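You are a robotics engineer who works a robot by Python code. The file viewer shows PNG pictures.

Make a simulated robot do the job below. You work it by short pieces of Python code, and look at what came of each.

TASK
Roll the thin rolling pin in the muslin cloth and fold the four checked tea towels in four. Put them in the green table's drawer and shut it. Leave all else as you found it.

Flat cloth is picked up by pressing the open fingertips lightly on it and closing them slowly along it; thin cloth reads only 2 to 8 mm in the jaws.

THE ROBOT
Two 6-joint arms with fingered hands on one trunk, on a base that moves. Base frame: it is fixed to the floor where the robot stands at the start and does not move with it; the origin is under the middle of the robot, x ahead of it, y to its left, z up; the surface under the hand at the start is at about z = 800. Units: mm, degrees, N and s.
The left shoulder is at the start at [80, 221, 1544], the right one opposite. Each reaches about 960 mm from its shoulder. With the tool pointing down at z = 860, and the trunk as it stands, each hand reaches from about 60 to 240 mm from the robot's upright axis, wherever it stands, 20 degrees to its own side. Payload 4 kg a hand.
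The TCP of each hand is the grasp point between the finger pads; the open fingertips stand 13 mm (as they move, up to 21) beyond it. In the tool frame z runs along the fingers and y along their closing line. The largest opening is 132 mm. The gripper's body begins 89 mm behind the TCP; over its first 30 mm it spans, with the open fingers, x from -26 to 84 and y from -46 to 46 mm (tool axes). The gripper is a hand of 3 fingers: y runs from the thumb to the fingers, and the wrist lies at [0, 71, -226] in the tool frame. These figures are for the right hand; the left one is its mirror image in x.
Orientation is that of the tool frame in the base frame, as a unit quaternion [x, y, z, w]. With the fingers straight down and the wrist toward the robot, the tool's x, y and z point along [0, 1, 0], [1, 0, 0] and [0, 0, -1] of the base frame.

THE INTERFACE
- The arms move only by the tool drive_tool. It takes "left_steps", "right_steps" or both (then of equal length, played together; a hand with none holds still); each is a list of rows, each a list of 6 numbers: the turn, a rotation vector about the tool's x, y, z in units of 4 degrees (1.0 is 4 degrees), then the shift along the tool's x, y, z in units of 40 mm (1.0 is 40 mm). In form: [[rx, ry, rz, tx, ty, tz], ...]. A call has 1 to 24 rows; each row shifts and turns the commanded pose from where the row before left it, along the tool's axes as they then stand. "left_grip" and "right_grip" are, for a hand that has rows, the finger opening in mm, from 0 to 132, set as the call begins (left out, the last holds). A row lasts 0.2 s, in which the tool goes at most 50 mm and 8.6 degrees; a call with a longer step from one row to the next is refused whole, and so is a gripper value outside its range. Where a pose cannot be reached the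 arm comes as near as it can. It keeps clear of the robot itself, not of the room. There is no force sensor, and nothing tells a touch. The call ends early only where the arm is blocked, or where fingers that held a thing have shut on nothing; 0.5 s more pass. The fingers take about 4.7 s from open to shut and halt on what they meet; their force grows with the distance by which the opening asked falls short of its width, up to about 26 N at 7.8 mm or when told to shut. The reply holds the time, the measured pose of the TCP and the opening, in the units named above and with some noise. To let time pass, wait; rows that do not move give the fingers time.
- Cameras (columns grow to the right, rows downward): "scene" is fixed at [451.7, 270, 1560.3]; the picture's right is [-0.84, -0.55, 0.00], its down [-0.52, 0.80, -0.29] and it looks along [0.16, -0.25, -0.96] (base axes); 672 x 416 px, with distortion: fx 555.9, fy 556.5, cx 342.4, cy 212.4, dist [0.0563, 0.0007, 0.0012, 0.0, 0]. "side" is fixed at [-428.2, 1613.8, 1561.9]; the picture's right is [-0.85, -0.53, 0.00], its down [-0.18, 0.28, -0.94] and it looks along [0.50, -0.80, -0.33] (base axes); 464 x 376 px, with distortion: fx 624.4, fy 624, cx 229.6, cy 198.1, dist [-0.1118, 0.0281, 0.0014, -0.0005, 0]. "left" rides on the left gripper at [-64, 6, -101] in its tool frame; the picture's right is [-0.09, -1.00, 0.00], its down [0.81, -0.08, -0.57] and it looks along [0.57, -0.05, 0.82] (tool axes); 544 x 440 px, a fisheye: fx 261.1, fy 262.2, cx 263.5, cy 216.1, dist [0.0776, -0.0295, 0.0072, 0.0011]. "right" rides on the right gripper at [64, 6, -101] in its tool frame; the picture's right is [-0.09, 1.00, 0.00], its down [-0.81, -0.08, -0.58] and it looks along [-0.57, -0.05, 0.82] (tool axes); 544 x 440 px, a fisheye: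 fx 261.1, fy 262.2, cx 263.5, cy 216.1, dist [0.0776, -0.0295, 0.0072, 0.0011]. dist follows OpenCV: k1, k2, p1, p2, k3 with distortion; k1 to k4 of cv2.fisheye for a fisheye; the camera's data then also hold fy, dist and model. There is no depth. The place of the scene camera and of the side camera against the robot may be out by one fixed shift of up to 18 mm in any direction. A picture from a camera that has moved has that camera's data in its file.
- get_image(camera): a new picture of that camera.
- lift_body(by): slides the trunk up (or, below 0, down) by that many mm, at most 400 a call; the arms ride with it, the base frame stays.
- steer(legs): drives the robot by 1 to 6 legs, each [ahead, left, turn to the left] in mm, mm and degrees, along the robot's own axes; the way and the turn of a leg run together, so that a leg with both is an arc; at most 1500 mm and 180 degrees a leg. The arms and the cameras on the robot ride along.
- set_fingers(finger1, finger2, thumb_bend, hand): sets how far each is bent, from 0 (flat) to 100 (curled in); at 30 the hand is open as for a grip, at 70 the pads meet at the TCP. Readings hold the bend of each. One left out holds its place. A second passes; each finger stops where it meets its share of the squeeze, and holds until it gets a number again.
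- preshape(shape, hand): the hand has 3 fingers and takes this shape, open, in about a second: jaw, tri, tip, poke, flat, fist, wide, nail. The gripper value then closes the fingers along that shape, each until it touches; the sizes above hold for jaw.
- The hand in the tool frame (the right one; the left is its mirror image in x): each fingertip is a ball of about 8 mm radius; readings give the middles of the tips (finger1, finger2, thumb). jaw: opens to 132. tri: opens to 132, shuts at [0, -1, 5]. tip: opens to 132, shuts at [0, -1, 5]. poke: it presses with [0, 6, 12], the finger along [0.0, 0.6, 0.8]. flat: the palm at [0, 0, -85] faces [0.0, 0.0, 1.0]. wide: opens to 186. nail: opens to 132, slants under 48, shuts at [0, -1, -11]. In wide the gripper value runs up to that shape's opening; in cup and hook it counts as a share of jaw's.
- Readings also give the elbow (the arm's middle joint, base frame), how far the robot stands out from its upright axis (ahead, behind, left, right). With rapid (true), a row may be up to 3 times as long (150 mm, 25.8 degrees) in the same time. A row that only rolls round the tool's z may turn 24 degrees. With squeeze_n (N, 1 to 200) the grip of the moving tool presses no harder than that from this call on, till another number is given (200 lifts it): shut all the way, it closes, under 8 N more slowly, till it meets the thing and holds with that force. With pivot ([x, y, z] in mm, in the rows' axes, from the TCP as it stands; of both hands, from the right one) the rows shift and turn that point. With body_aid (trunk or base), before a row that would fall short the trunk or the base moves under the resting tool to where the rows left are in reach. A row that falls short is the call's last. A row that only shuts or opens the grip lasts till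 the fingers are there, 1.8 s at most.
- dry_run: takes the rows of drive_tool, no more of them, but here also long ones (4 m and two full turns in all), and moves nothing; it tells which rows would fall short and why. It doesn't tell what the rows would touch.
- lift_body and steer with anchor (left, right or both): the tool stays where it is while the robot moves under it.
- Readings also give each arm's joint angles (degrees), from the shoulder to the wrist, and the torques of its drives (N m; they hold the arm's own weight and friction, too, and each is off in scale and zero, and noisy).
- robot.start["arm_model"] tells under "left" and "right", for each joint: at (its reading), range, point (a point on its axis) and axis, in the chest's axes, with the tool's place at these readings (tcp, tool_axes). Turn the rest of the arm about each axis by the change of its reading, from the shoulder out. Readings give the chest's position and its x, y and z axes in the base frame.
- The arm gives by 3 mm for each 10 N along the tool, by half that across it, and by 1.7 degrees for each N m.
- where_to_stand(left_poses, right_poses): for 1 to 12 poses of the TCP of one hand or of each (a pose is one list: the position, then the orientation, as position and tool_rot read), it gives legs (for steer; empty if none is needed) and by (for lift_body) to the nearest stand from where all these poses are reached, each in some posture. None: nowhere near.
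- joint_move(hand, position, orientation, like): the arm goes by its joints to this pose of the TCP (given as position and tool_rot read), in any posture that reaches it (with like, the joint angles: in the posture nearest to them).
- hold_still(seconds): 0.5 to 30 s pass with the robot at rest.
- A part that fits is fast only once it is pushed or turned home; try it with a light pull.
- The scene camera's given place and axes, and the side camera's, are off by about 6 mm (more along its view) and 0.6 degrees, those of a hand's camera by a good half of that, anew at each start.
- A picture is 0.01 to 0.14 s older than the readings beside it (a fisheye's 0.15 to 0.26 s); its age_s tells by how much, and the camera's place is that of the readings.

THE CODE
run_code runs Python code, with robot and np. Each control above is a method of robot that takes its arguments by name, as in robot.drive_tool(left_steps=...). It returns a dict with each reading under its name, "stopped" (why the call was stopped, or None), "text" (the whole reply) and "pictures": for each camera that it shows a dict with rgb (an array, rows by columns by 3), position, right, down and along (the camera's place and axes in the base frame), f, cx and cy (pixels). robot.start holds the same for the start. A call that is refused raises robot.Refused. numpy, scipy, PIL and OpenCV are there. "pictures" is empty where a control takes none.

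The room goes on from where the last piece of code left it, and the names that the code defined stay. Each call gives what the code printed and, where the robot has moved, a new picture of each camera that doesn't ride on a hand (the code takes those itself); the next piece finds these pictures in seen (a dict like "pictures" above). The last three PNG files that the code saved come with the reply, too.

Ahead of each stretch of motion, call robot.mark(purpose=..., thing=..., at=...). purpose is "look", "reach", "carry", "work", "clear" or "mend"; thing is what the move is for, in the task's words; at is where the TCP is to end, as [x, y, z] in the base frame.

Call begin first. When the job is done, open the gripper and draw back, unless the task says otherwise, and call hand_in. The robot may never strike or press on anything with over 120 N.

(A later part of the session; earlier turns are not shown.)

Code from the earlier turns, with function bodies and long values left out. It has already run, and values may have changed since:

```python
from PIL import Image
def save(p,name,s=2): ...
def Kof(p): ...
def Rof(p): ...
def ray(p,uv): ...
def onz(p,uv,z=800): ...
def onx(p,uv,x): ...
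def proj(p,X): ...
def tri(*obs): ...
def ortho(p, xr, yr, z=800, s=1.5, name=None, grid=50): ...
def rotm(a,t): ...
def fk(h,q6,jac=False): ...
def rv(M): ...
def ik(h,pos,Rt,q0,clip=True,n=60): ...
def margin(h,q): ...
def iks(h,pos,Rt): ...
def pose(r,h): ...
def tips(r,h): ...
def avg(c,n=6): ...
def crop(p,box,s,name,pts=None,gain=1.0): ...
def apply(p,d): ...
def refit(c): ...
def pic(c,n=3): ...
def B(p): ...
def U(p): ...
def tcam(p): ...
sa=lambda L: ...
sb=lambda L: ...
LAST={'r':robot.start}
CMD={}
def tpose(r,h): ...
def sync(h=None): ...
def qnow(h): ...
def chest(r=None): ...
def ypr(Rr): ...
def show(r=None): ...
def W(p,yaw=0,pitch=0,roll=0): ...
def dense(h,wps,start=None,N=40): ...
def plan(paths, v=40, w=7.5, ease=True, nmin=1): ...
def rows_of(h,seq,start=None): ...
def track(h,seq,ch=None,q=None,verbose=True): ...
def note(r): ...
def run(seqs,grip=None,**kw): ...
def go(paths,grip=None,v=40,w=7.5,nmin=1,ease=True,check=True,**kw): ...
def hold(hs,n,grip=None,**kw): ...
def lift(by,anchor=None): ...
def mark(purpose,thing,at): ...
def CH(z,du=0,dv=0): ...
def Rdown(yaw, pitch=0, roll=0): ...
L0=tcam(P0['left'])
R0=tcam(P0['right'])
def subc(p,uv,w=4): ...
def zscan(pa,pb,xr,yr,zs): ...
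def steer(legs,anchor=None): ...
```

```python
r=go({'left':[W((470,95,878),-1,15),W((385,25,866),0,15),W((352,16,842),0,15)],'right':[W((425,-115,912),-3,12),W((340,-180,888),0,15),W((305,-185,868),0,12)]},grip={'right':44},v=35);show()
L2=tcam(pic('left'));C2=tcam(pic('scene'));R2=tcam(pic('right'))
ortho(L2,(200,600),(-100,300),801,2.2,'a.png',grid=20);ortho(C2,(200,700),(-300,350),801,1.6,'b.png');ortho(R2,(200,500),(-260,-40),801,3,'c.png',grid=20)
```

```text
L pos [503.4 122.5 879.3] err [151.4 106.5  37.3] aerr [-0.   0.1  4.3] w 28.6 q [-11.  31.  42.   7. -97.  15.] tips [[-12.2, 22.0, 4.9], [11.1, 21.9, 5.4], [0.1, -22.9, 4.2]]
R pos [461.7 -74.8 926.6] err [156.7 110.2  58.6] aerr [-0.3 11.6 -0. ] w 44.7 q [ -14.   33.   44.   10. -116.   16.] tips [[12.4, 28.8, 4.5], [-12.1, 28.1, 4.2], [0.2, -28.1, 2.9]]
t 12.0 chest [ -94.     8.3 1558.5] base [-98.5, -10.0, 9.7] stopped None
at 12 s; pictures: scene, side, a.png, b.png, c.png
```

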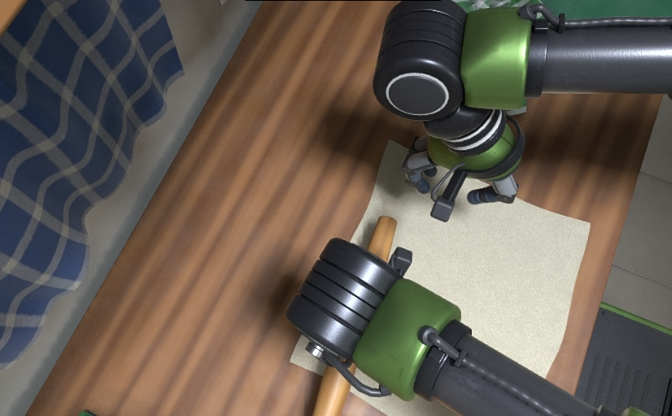

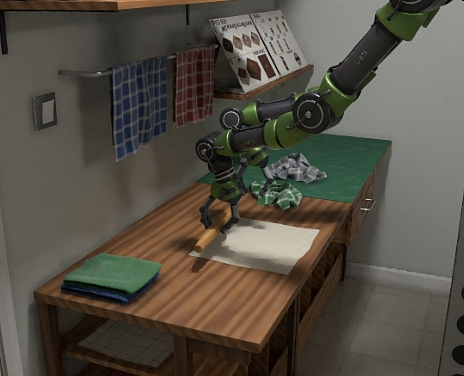

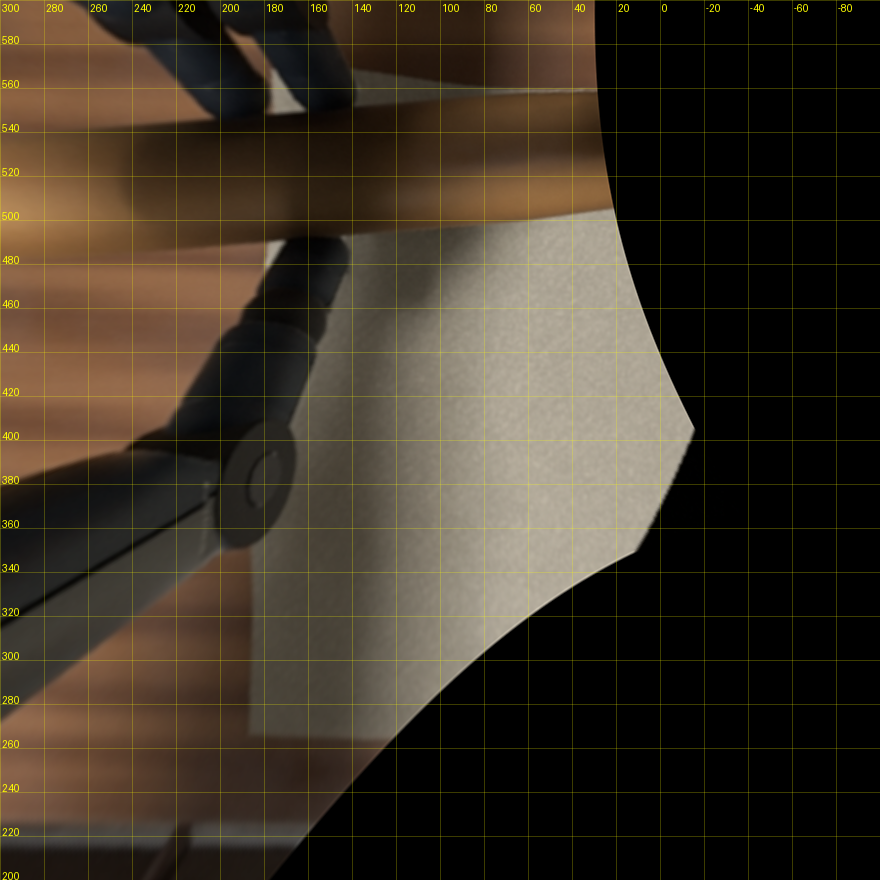

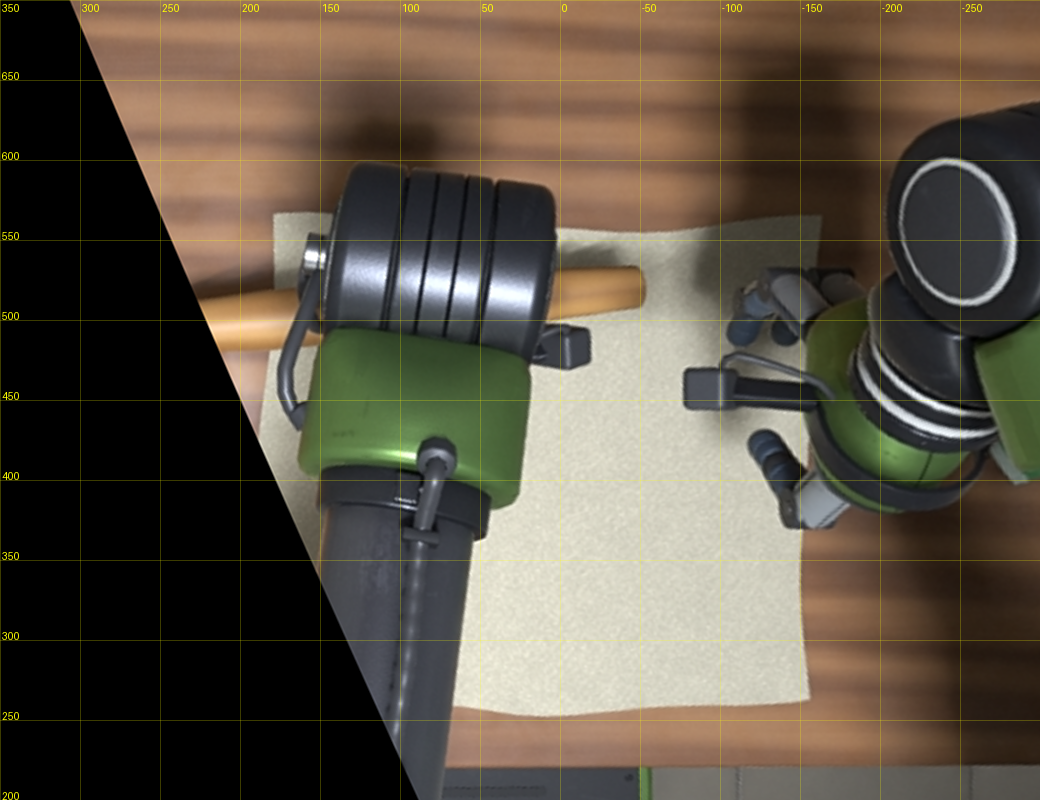

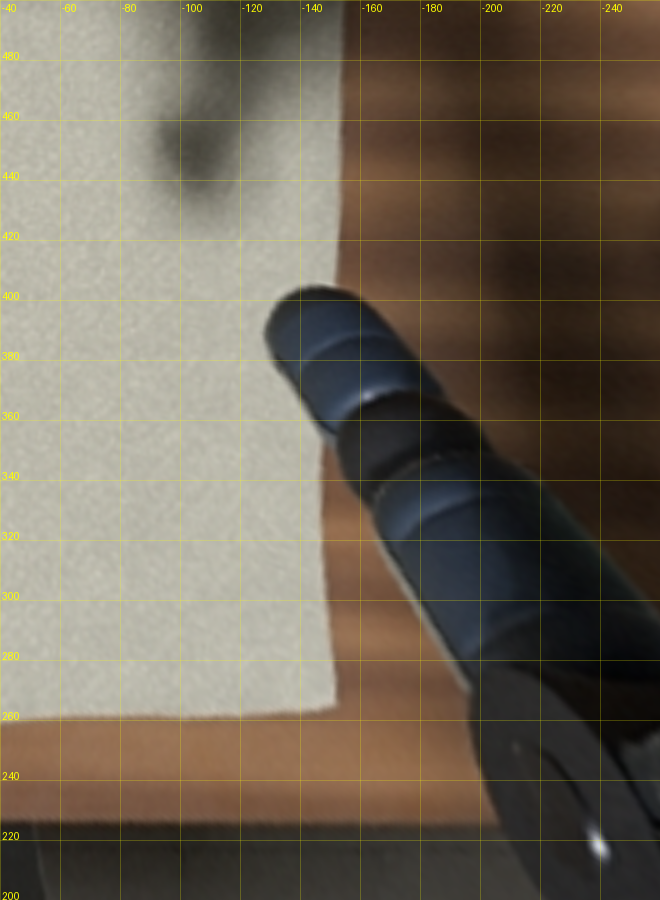

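```python
print(r['text'])
sync()
sq=plan({'left':[W((385,25,866),0,15),W((352,16,842),0,15)],'right':[W((400,-130,905),0,18),W((305,-185,868),0,14)]},35)
d=robot.dry_run(left_steps=rows_of('left',sq['left']),right_steps=rows_of('right',sq['right']));print(d)
for h in sq:track(h,sq[h])
```

```text
time_s: 12.0
left_position: [475.2, 206.4, 879.3]
left_tool_rot: [0.61, 0.782, 0.102, 0.08]
left_width: 28.6
left_shape: jaw
left_bend: [61.0, 62.0, 62.0]
left_fingertips: [[-12.2, 22.0, 4.9], [11.1, 21.9, 5.4], [0.1, -22.9, 4.2]]
left_joint angles: [-11.2, 30.7, 0.0, 42.1, 6.6, -96.8, 14.9]
left_joint torques: [-0.57, 18.2, -0.19, 4.36, 0.08, -0.18, 0.01]
left_elbow: [166.0, 217.0, 1256.0]
right_position: [467.7, 4.9, 926.6]
right_tool_rot: [0.644, 0.765, 0.001, 0.004]
right_width: 44.7
right_shape: jaw
right_bend: [57.0, 57.0, 57.0]
right_fingertips: [[12.4, 28.8, 4.5], [-12.1, 28.1, 4.2], [0.2, -28.1, 2.9]]
right_joint angles: [-14.3, 33.4, 0.0, 44.0, 9.8, -115.7, 15.5]
right_joint torques: [1.24, 19.75, -0.44, 6.36, -0.28, -0.24, -0.02]
right_elbow: [234.0, -116.0, 1266.0]
right hand out of reach, approached as far as the arm can: row 1 (row 1: joint 5 at its end (1 is at the shoulder); short by 14.0 mm and 3.0 degrees)
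left joints allow a turn about the tool's z of: [190.0, -150.0]
right joints allow a turn about the tool's z of: [150.0, 0.0]
trunk travel left (down, up): [-811.0, 29.0]
robot x, y, heading: [-98.5, -10.0, 9.7]
stands out: [690.0, 290.0, 300.0, 310.0]
chest position: [-94.0, -7.8, 1558.5]
chest axes: [[0.9855, 0.1697, -0.0034], [-0.1697, 0.9855, -0.0001], [0.0033, 0.0007, 1.0]]
{'stopped': None, 'text': 'right hand would fall short: row 2 (row 2: joint 5 at its end (1 is at the shoulder); short by 11.0 mm and 3.0 degrees; another posture of the arm reaches the last pose; with body_aid the robot looks for a place from which the rows are in reach)\nleft fingertips at the last pose, as now bent (base frame): [[368.0, 68.0, 843.0], [364.0, 92.0, 843.0], [323.0, 73.0, 832.0]]\nright fingertips at the last pose, as now bent (base frame): [[357.0, -113.0, 872.0], [361.0, -137.0, 872.0], [305.0, -134.0, 859.0]]', 'right hand would fall short': 'row 2 (row 2: joint 5 at its end (1 is at the shoulder); short by 11.0 mm and 3.0 degrees; another posture of the arm reaches the last pose; with body_aid the robot looks for a place from which the rows are in reach)', 'left fingertips at the last pose, as now bent (base frame)': [[368.0, 68.0, 843.0], [364.0, 92.0, 843.0], [323.0, 73.0, 832.0]], 'right fingertips at the last pose, as now bent (base frame)': [[357.0, -113.0, 872.0], [361.0, -137.0, 872.0], [305.0, -134.0, 859.0]], 'pictures': {}}
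left n 10 maxerr 0.2 qmin [ -29.   12.   44.    7. -101.   16.] qmax [-13.  29.  65.  12. -97.  29.] maxstep 7.0 end [-29.  12.  64.  12. -98.  29.] elbow [  81.  173. 1200.] wrist [ 362.   16. 1078.]
right n 10 maxerr 3.5 qmin [ -14.   -5.   46.    2. -115.    5.] qmax [  -5.   32.   88.    9. -109.   15.] maxstep 9.0 end [  -5.   -5.   88.    2. -109.    5.] elbow [ -15. -212. 1182.] wrist [ 319. -185. 1104.]
at 12 s; pictures: scene, side
```

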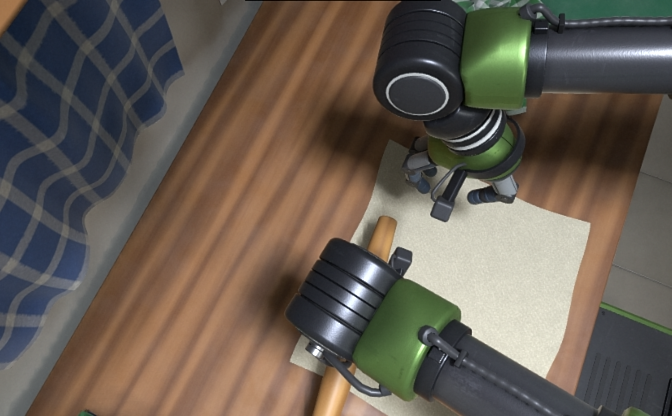

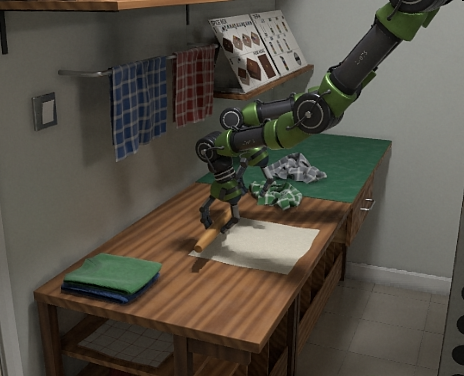

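```python
def dry(seqs):
    n=len(next(iter(seqs.values())));k=max(1,int(np.ceil(n/24)))
    idx=list(range(n-1,-1,-k))[::-1]
    d=robot.dry_run(**{h+'_steps':rows_of(h,[sq[i] for i in idx]) for h,sq in seqs.items()})
    return [ (k_,v) for k_,v in d.items() if 'short' in k_ or 'reach' in k_]
def run(seqs,grip=None,test=True,**kw):
    n=len(next(iter(seqs.values())));i=0;grip=grip or {}
    if test:
        bad=dry(seqs)
        if bad:raise RuntimeError(str(bad))
    nch=int(np.ceil(n/24));sz=int(np.ceil(n/nch))
    while i<n:
        a=dict(kw)
        for h,sq in seqs.items():
            a[h+'_steps']=rows_of(h,sq[i:i+sz])
            if i==0 and h in grip:a[h+'_grip']=float(grip[h])
        r=robot.drive_tool(**a);note(r)
        for h,sq in seqs.items():CMD[h]=sq[min(i+sz,n)-1]
        odd=[k for k in r if k not in robot.start and 'allow a turn' not in k]
        if odd:print({k:r[k] for k in odd})
        if r['stopped'] or any('out of reach' in k for k in odd):
            print('STOPPED',r['stopped']);sync();raise RuntimeError('stopped')
        i+=sz
    return r
r=go({'left':[W((485,110,879),3,15),W((385,25,866),0,15),W((352,16,842),0,15)],'right':[W((450,-85,915),0,8),W((360,-160,885),0,18),W((305,-185,866),0,14)]},v=35);show()
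L2=tcam(pic('left'));C2=tcam(pic('scene'));R2=tcam(pic('right'))
ortho(L2,(200,600),(-100,300),801,2.2,'a.png',grid=20);ortho(C2,(200,700),(-300,350),801,1.6,'b.png');ortho(L2,(280,440),(-100,300),838,2.2,'c.png',grid=20)
```

```text
Traceback (most recent call last):
  File "code17", line 26, in <module>
    r=go({'left':[W((485,110,879),3,15),W((385,25,866),0,15),W((352,16,842),0,15)],'right':[W((450,-85,915),0,8),W((360,-160,885),0,18),W((305,-185,866),0,14)]},v=35);show()
  File "code7", line 83, in go
    return run(sq,grip,**kw)
  File "code17", line 11, in run
    if bad:raise RuntimeError(str(bad))
           ^^^^^^^^^^^^^^^^^^^^^^^^^^^^
RuntimeError: [('every row is in reach', '')]
at 12 s; pictures: scene, side
```

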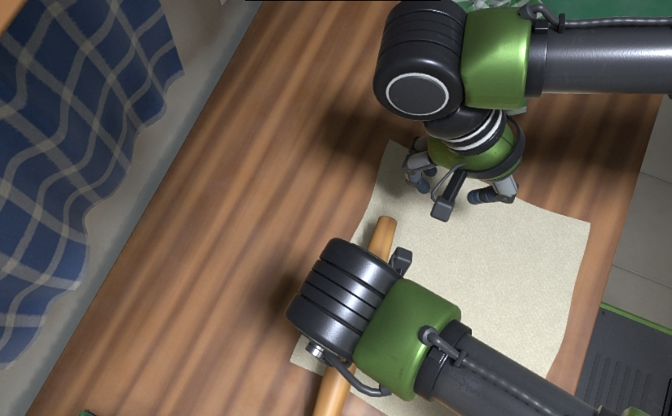

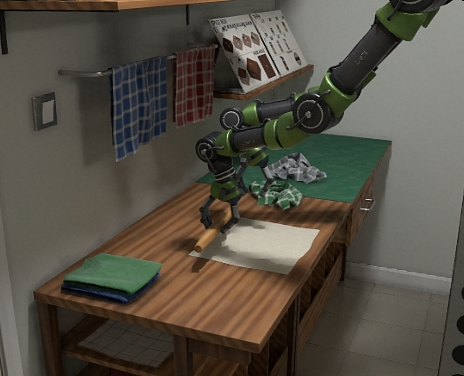

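```python
def dry(seqs):
    n=len(next(iter(seqs.values())));k=max(1,int(np.ceil(n/24)))
    idx=list(range(n-1,-1,-k))[::-1]
    d=robot.dry_run(**{h+'_steps':rows_of(h,[sq[i] for i in idx]) for h,sq in seqs.items()})
    return [] if 'every row is in reach' in d else [(k_,v) for k_,v in d.items() if k_ not in('text','pictures','stopped') and 'fingertips' not in k_]
r=go({'left':[W((485,110,879),3,15),W((385,25,866),0,15),W((352,16,842),0,15)],'right':[W((450,-85,915),0,8),W((360,-160,885),0,18),W((305,-185,866),0,14)]},v=35);show()
L2=tcam(pic('left'));C2=tcam(pic('scene'));R2=tcam(pic('right'))
ortho(L2,(200,600),(-100,300),801,2.2,'a.png',grid=20);ortho(C2,(200,700),(-300,350),801,1.6,'b.png');ortho(L2,(280,440),(-100,300),838,2.2,'c.png',grid=20)
```

```text
L pos [351.3  16.1 842. ] err [-0.7  0.1 -0. ] aerr [-0.2 -0.1 -0.3] w 28.6 q [-29.  11.  65.  12. -98.  28.] tips [[-12.2, 22.0, 4.9], [11.1, 21.9, 5.4], [0.1, -22.9, 4.2]]
R pos [ 303.4 -184.6  865.9] err [-1.6  0.4 -0.1] aerr [ 0.3 -0.1 -0.1] w 43.7 q [  -5.   -6.   89.    2. -109.    5.] tips [[12.4, 29.8, 4.6], [-12.0, 29.9, 4.8], [-0.1, -30.8, 4.1]]
t 15.2 chest [ -96.4    7.4 1558.5] base [-98.5, -10.0, 9.7] stopped None
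at 15 s; pictures: scene, side, a.png, b.png, c.png
```

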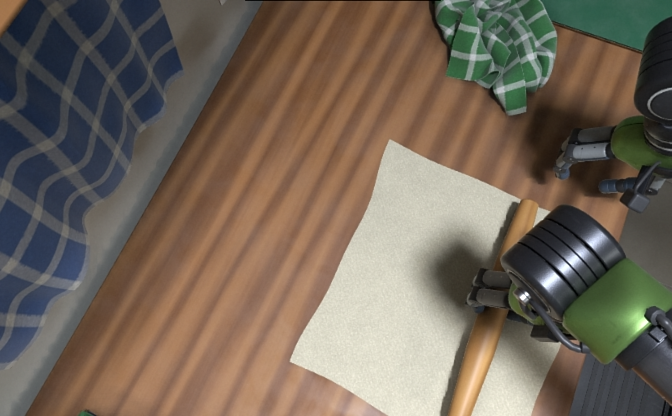

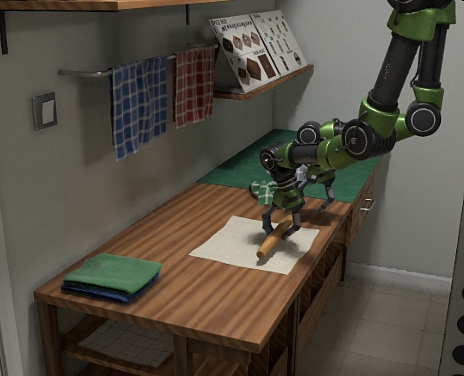

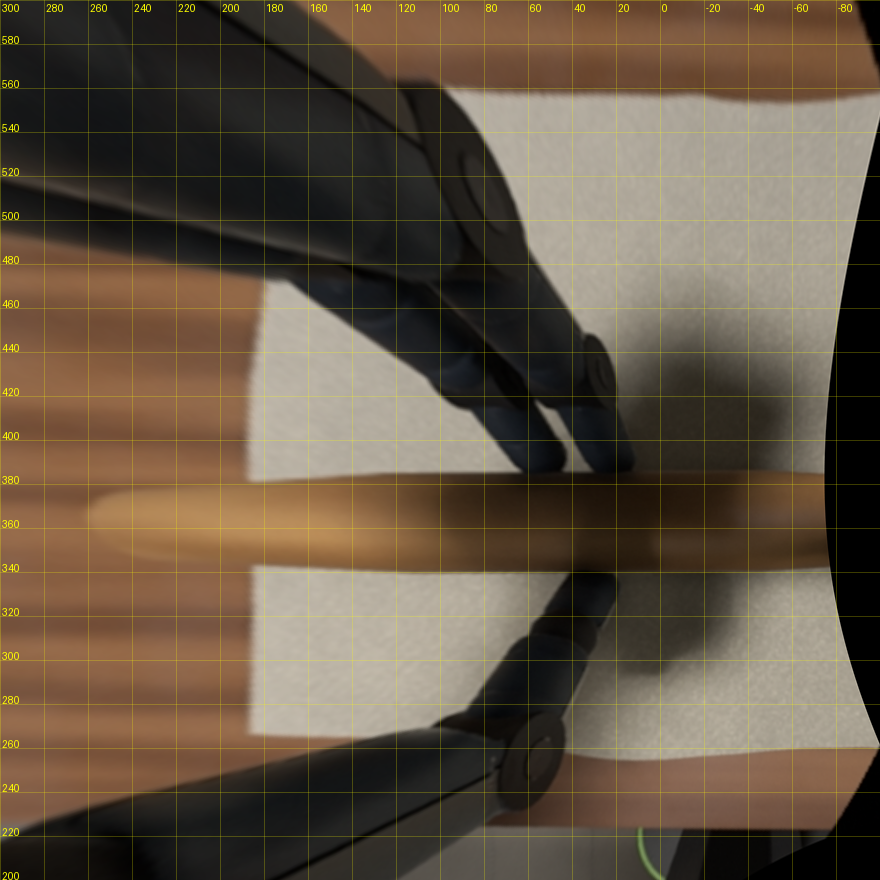

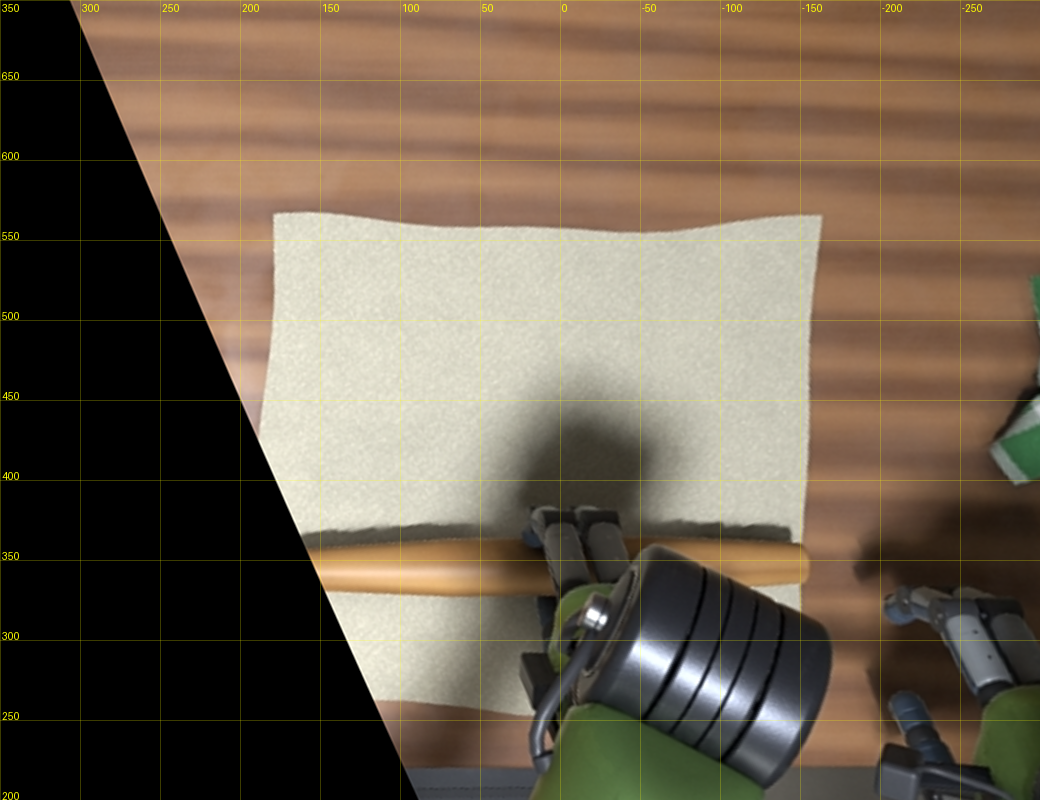

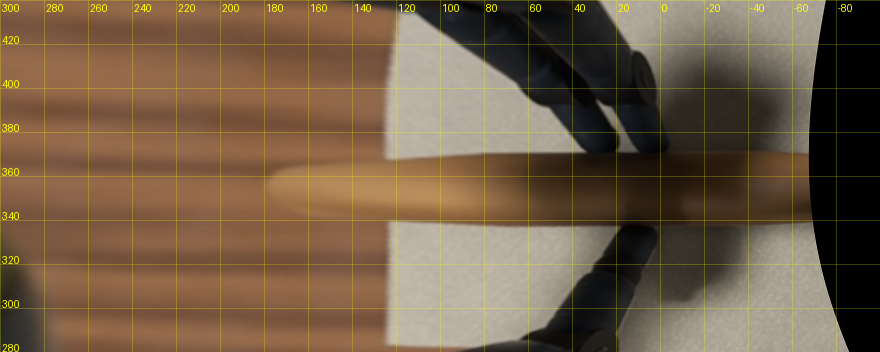

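```python
r=go({'left':[W((357,20,826),0,15)]},v=8);show()
mark('clear','thin rolling pin',(357,20,826))
r=hold(['left'],1,grip={'left':46});show()
L3=tcam(pic('left'));save(L3,'a.png')
```

```text
L pos [356.2  20.4 826.1] err [-0.8  0.4  0.1] aerr [-0.2 -0.1 -0.3] w 28.6 q [-28.  13.  60.  12. -95.  27.] tips [[-12.2, 22.0, 4.9], [11.1, 21.9, 5.4], [0.1, -22.9, 4.2]]
R pos [ 303.4 -184.3  866.1] err [-1.6  0.7  0.1] aerr [ 0.3 -0.1 -0.1] w 43.7 q [  -5.   -6.   89.    2. -109.    5.] tips [[12.4, 29.8, 4.6], [-12.0, 29.9, 4.8], [-0.1, -30.8, 4.1]]
t 16.4 chest [ -96.1    7.4 1558.5] base [-98.5, -10.0, 9.7] stopped None
L pos [355.9  20.4 826.5] err [-1.1  0.4  0.5] aerr [-0.2 -0.1 -0.3] w 45.2 q [-28.  13.  60.  12. -95.  27.] tips [[-11.4, 30.6, 4.6], [11.3, 30.6, 5.2], [-0.3, -31.5, 4.9]]
R pos [ 303.3 -184.3  866.1] err [-1.7  0.7  0.1] aerr [ 0.3 -0.1 -0.1] w 43.7 q [  -5.   -6.   89.    2. -109.    5.] tips [[12.4, 29.8, 4.6], [-12.0, 29.9, 4.8], [-0.1, -30.8, 4.1]]
t 17.5 chest [ -96.4    7.4 1558.5] base [-98.5, -10.0, 9.7] stopped None
at 18 s; pictures: scene, side, a.png
```

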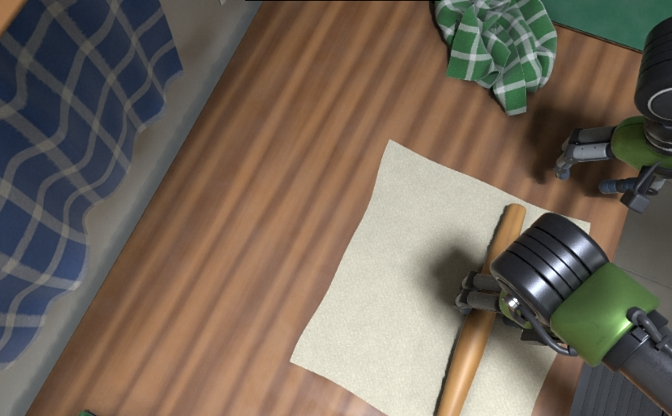

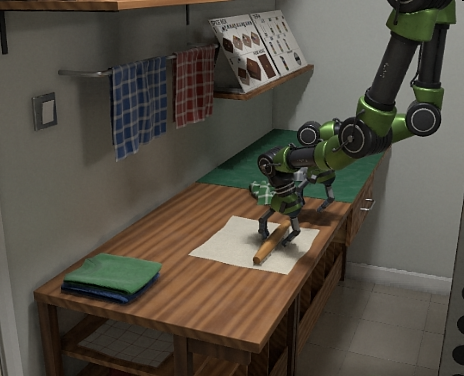

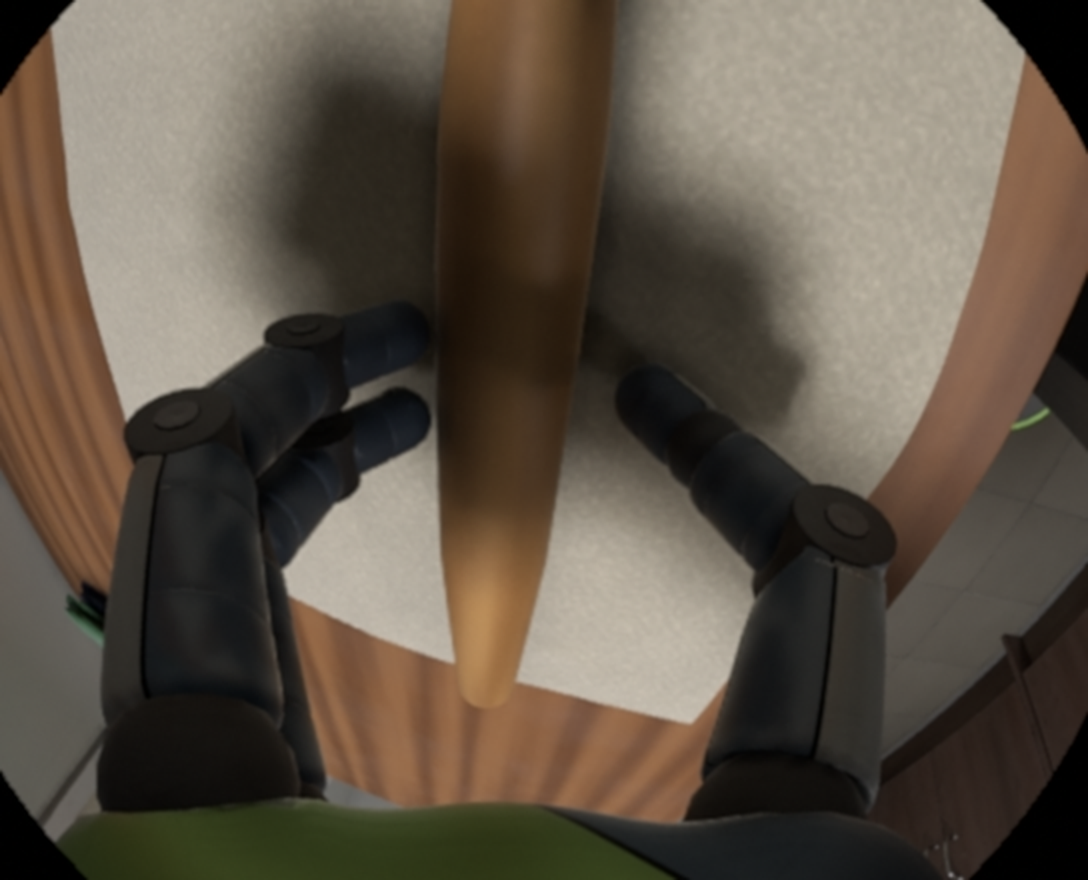

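```python
mark('reach','muslin cloth',(294,165,814))
r=go({'left':[W((352,26,862),0,15),W((305,135,858),0,11),W((294,165,838),0,4),W((294,165,822),0,0)],
      'right':[W((303,-180,864),0,13),W((297,-145,848),0,8),W((294,-131,835),0,3),W((294,-131,822),0,0)]},v=30)
r=hold(['left','right'],1,grip={'left':35,'right':35});show()
L3=tcam(pic('left'));R3=tcam(pic('right'))
a=ortho(L3,(220,420),(90,250),801,3.5,'l.png',grid=20);ortho(R3,(220,420),(-216,-56),801,3.5,'r.png',grid=20)
def side_by_side(names,out):
    ims=[np.array(Image.open(n).convert('RGB')) for n in names];H=max(i.shape[0] for i in ims)
    Image.fromarray(np.concatenate([np.pad(i,((0,H-i.shape[0]),(0,4),(0,0))) for i in ims],1)).save(out)
    import os
    for n in names:os.remove(n)
side_by_side(['l.png','r.png'],'a.png')
def hands(out='b.png',s=1.5,gain=1.2):
    a=tcam(pic('left'));b=tcam(pic('right'))
    crop(a,(0,0,544,440),s,'l.png',gain=gain);crop(b,(0,0,544,440),s,'r.png',gain=gain);side_by_side(['l.png','r.png'],out);return a,b
hands()
print(r['left_joint torques'],r['right_joint torques'])
```

```text
L pos [294.5 166.4 821.1] err [ 0.5  1.4 -0.9] aerr [ 0.1 -0.2 -0.4] w 35.0 q [  -9.    5.   67.    6. -111.    9.] tips [[-11.5, 24.2, 6.0], [11.9, 24.8, 5.3], [0.2, -27.0, 3.4]]
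R pos [ 293.  -130.1  821.7] err [-1.   0.9 -0.3] aerr [ 0.2 -0.3 -0.3] w 34.7 q [ -12.    6.   66.    9. -111.   12.] tips [[12.0, 25.2, 5.9], [-12.1, 24.9, 5.5], [-0.2, -26.5, 3.8]]
t 21.8 chest [ -96.3    8.2 1558.5] base [-98.5, -10.0, 9.7] stopped None
[-0.23, 8.86, 0.13, 4.52, 0.18, -0.6, -0.02] [1.75, 10.34, -0.97, 5.53, -0.32, -0.34, 0.09]
at 22 s; pictures: scene, side, a.png, b.png
```

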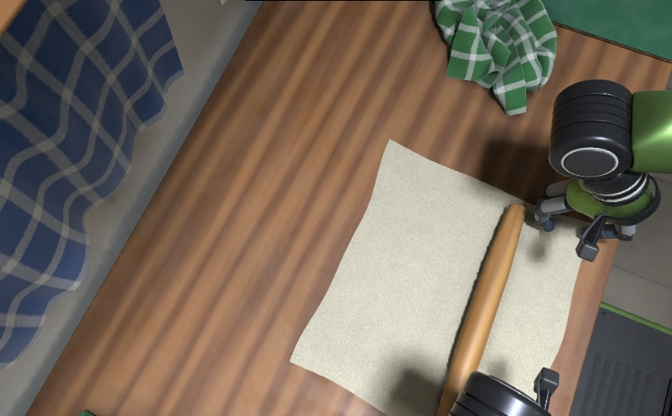

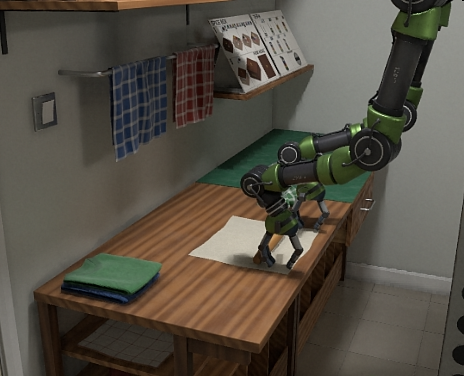

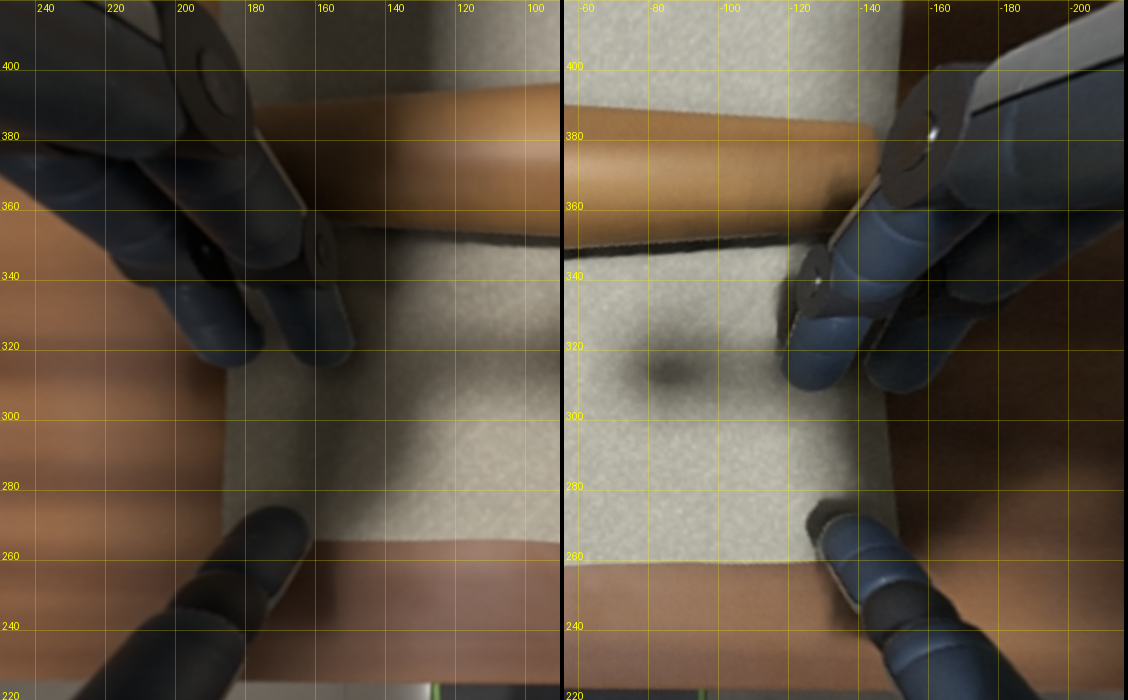

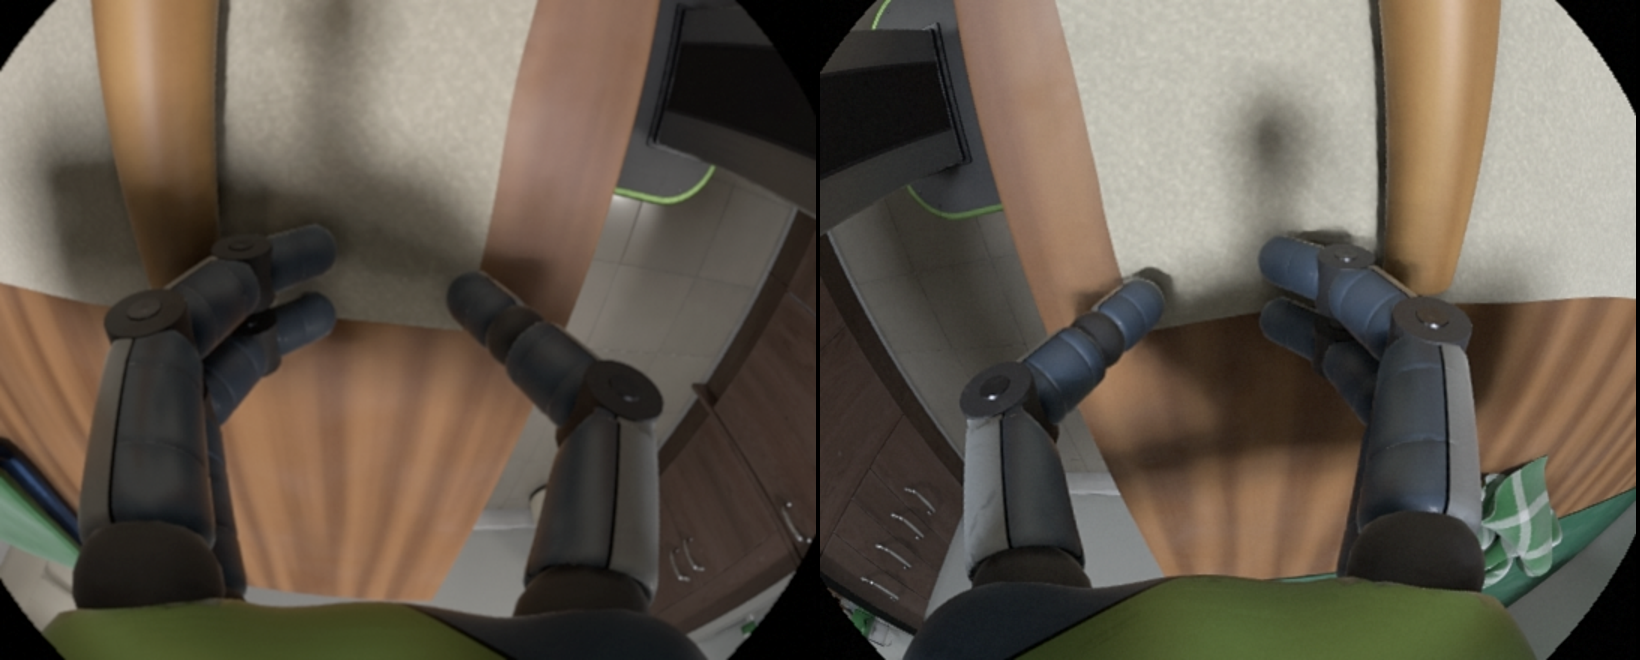

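```python
def brief(r=None):
    r=r or LAST['r']
    for h in('left','right'):
        p,Rr=tpose(r,h);t=p+np.array(r[h+'_fingertips'])@Rr.T
        print(h[0].upper(),'cmd z %.1f'%CMD[h][0][2],'err',p-CMD[h][0],'aerr',np.degrees(rv(Rr@CMD[h][1].T)),'w',r[h+'_width'],'tipz',t[:,2],'tq',np.array(r[h+'_joint torques'])[[1,3,5]].round(2).tolist())
for z in (815.5,813.5,812):
    r=go({'left':[W((297,164,z),0,2)],'right':[W((293,-130,z),0,2)]},v=5,ease=False);brief()
hands()
```

```text
L cmd z 815.5 err [-0.2  1.1  0.4] aerr [ 0.1 -0.1 -0.4] w 35.5 tipz [810.8 811.6 811.5] tq [8.68, 3.03, 0.17]
R cmd z 815.5 err [-0.8  0.9  0.5] aerr [ 0.1 -0.1 -0.3] w 35.0 tipz [811.1 811.4 811.2] tq [9.21, 6.08, -0.17]
L cmd z 813.5 err [0.2 1.2 2.1] aerr [ 0.1 -0.  -0.4] w 36.0 tipz [810.4 811.2 811.2] tq [7.72, 3.12, 0.56]
R cmd z 813.5 err [-1.1  0.8  1.9] aerr [ 0.2  0.  -0.3] w 35.0 tipz [810.4 810.7 810.7] tq [9.22, 4.21, 0.27]
L cmd z 812.0 err [-0.2  1.1  3. ] aerr [ 0.1  0.3 -0.4] w 36.4 tipz [809.7 810.5 810.8] tq [8.29, 2.11, 1.12]
R cmd z 812.0 err [-0.8  0.9  3.6] aerr [ 0.2  0.2 -0.3] w 34.2 tipz [810.5 810.8 811. ] tq [8.47, 4.01, 0.62]
at 24 s; pictures: scene, side, b.png
```

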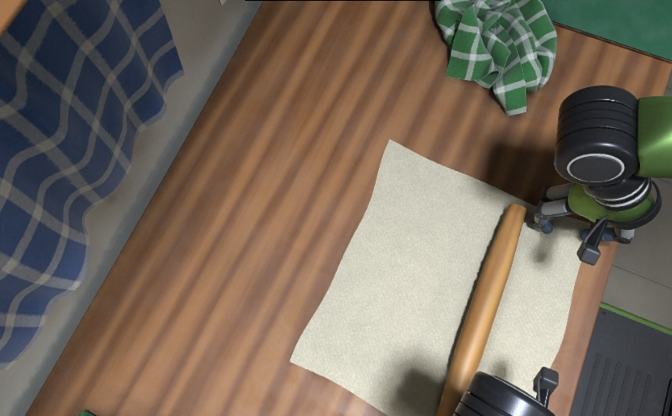

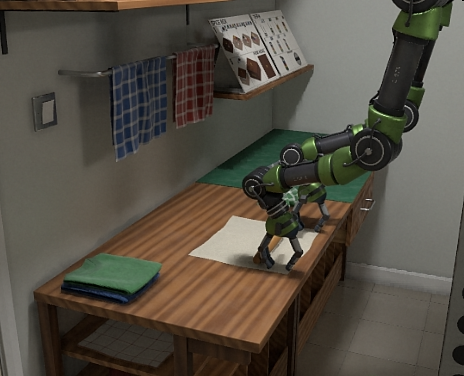

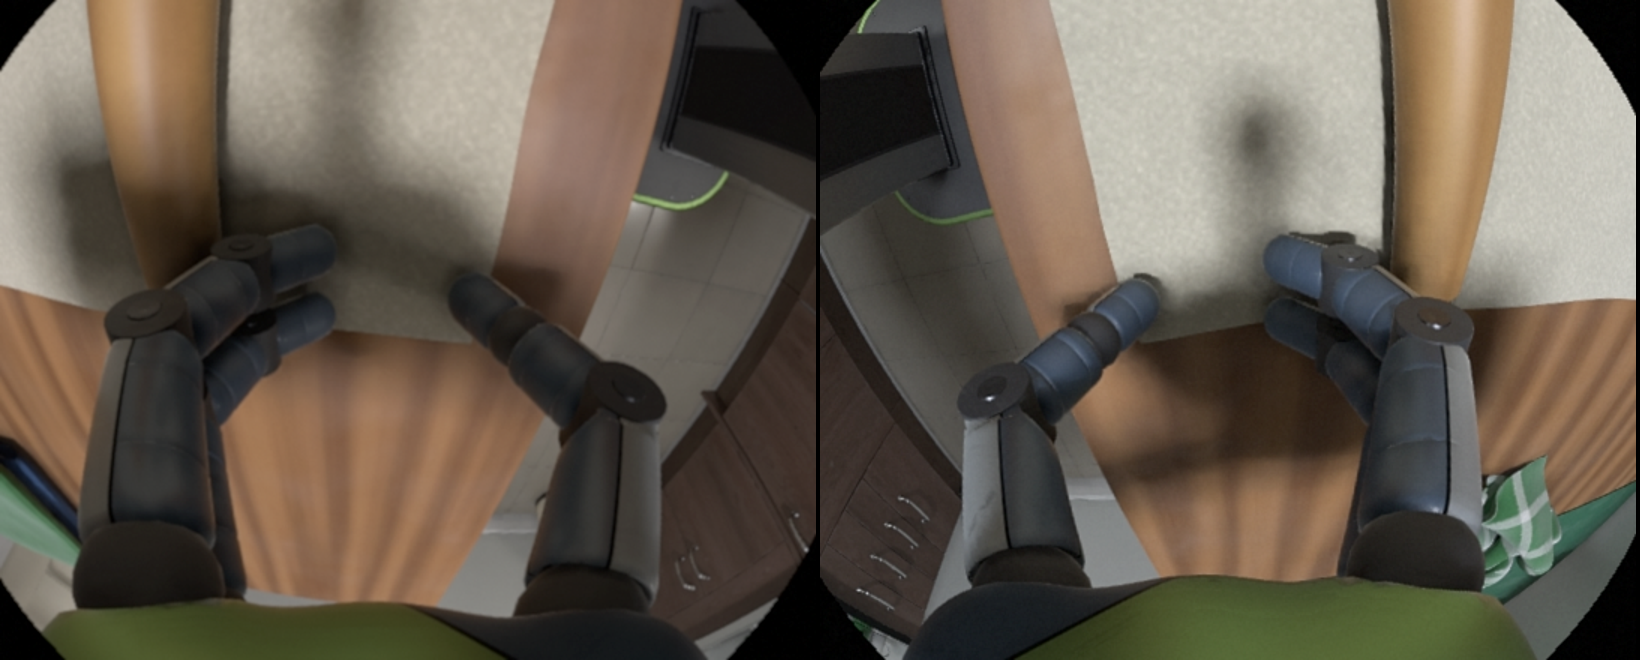

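```python
mark('work','muslin cloth',(297,164,814))
r=go({'left':[W((297,164,814),0,2)],'right':[W((293,-130,814),0,2)]},v=5,nmin=8,grip={'left':0,'right':0},squeeze_n=200);brief();show()
hands()
```

```text
L cmd z 814.0 err [1.5 0.7 0.6] aerr [-0.  -0.3 -0.4] w 0.0 tipz [810.1 809.7 811.8] tq [6.9, 2.59, -0.24]
R cmd z 814.0 err [-0.6  1.6  1.1] aerr [ 0.2 -0.2 -0.1] w 0.0 tipz [810.2 809.2 811.6] tq [8.29, 4.98, -0.57]
L pos [298.5 164.7 814.6] err [1.5 0.7 0.6] aerr [-0.  -0.3 -0.4] w 0.0 q [ -10.    5.   66.    6. -109.    9.] tips [[-11.8, 2.9, 4.6], [11.7, 3.3, 5.0], [0.2, -6.4, 2.5]]
R pos [ 292.4 -128.4  815.1] err [-0.6  1.6  1.1] aerr [ 0.2 -0.2 -0.1] w 0.0 q [ -13.    5.   67.    8. -108.   13.] tips [[12.2, 0.9, 5.0], [-11.0, 2.5, 6.0], [-0.1, -6.4, 3.3]]
t 27.8 chest [ -96.8    8.1 1558.4] base [-98.5, -10.0, 9.7] stopped None
at 28 s; pictures: scene, side, b.png
```

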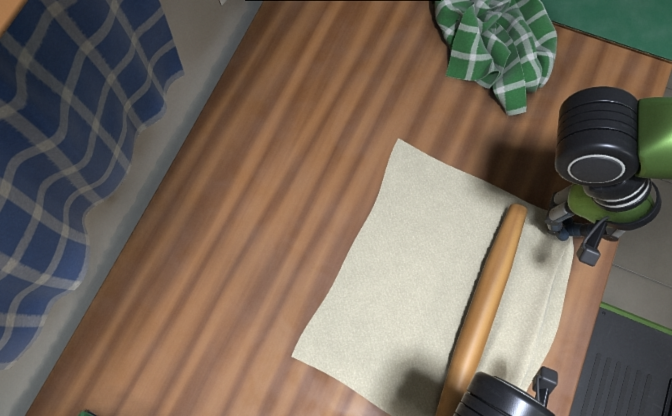

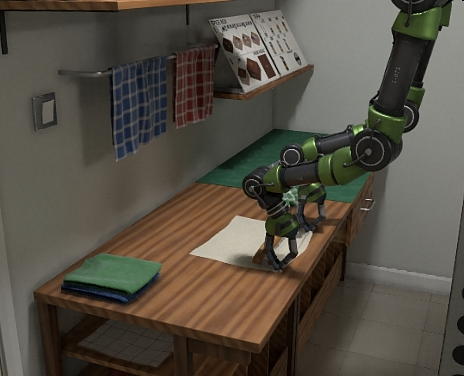

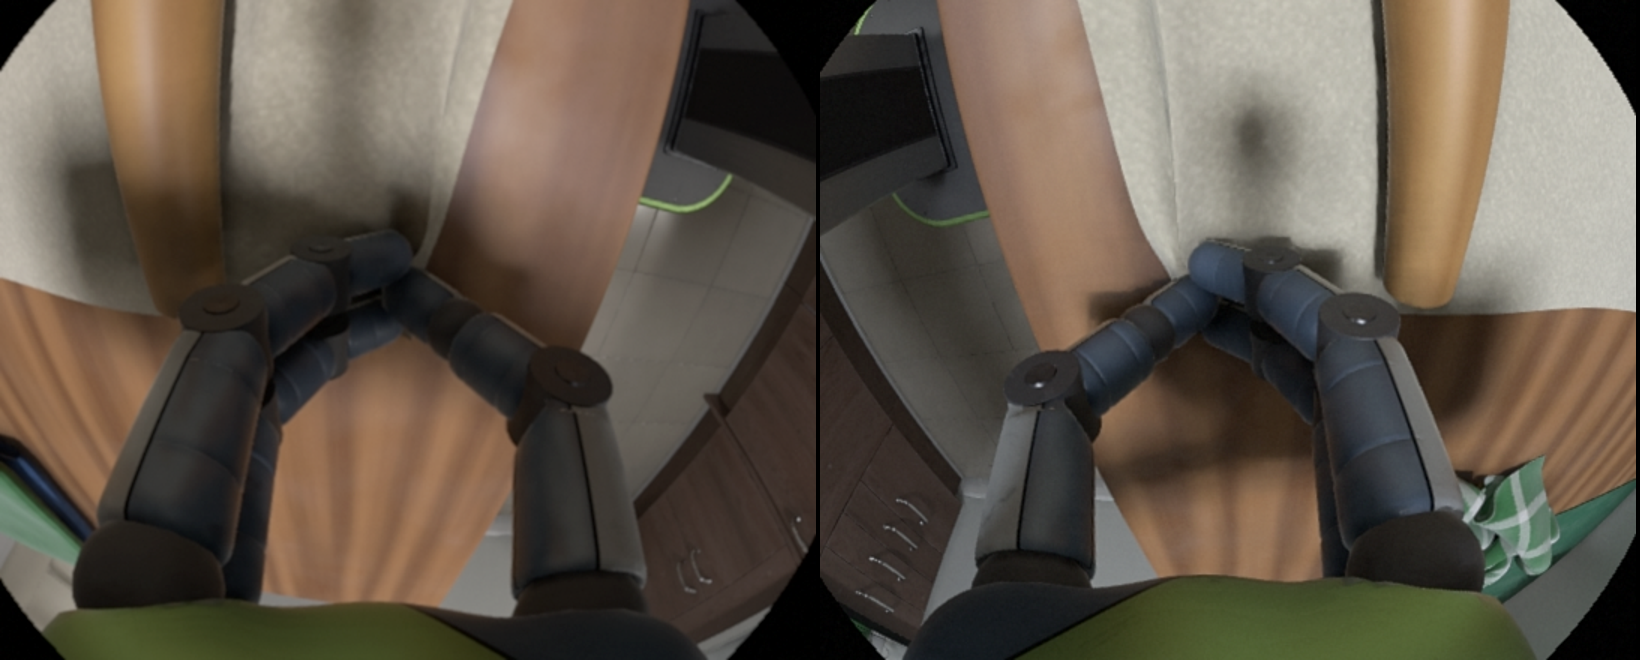

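```python
r=go({'left':[W((310,164,846),0,12)],'right':[W((306,-130,846),0,12)]},v=12,w=4);show()
hands()
```

```text
L pos [310.6 165.  845.3] err [ 0.6  1.  -0.7] aerr [-0.  -0.1 -0.3] w 0.0 q [ -10.   -2.   81.    5. -107.   10.] tips [[-11.8, 2.9, 4.6], [12.0, 2.4, 5.2], [0.2, -6.4, 2.5]]
R pos [ 304.7 -129.1  846. ] err [-1.3  0.9 -0. ] aerr [ 0.5 -0.  -0.1] w 0.0 q [ -13.   -2.   81.    7. -106.   14.] tips [[12.2, 0.9, 5.0], [-11.0, 2.5, 6.0], [-0.1, -6.4, 3.3]]
t 29.3 chest [ -97.1    8.2 1558.5] base [-98.5, -10.0, 9.7] stopped None
at 29 s; pictures: scene, side, b.png
```

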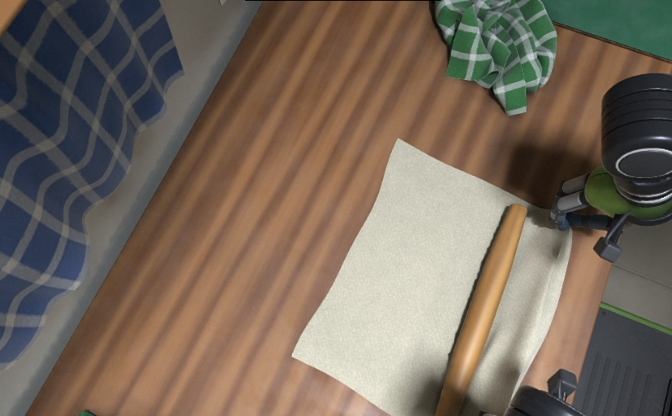

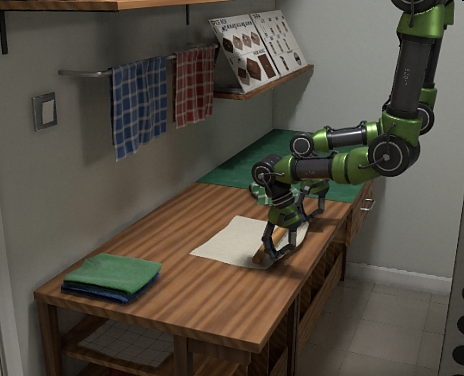

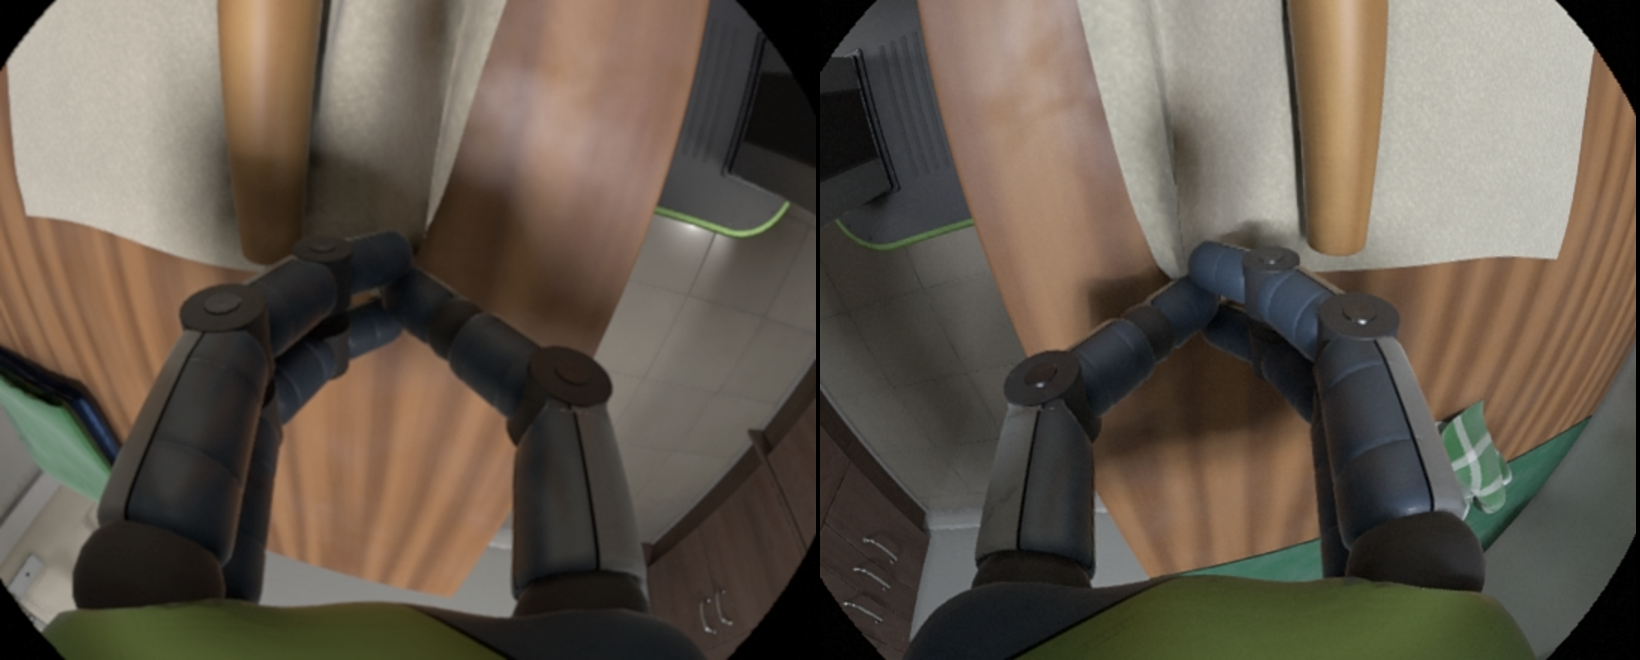

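```python
r=go({'left':[W((328,165,866),0,12),W((360,166,872),0,12),W((400,166,860),0,9),W((425,166,840),0,5)],
      'right':[W((326,-131,866),0,12),W((360,-132,872),0,12),W((400,-132,860),0,9),W((425,-132,840),0,5)]},v=14,w=4);show()
hands();C3=tcam(pic('scene'));ortho(C3,(200,700),(-300,300),810,1.8,'a.png');crop(pic('side'),(170,170,350,290),6,'c.png',gain=1.2)
```

```text
L pos [425.3 166.  840. ] err [ 0.3  0.  -0. ] aerr [-0.1 -0.2 -0.2] w 0.0 q [  -7.   25.   44.    4. -103.    7.] tips [[-11.8, 2.9, 4.6], [12.0, 2.4, 5.2], [0.2, -6.4, 2.5]]
R pos [ 424.5 -131.2  840.9] err [-0.5  0.8  0.9] aerr [ 0.2 -0.4 -0. ] w 0.0 q [  -9.   25.   44.    6. -102.    9.] tips [[12.2, 0.9, 5.0], [-11.0, 2.5, 6.0], [-0.1, -6.4, 3.3]]
t 32.2 chest [ -95.     8.2 1558.5] base [-98.5, -10.0, 9.7] stopped None
at 33 s; pictures: scene, side, b.png, a.png, c.png
```

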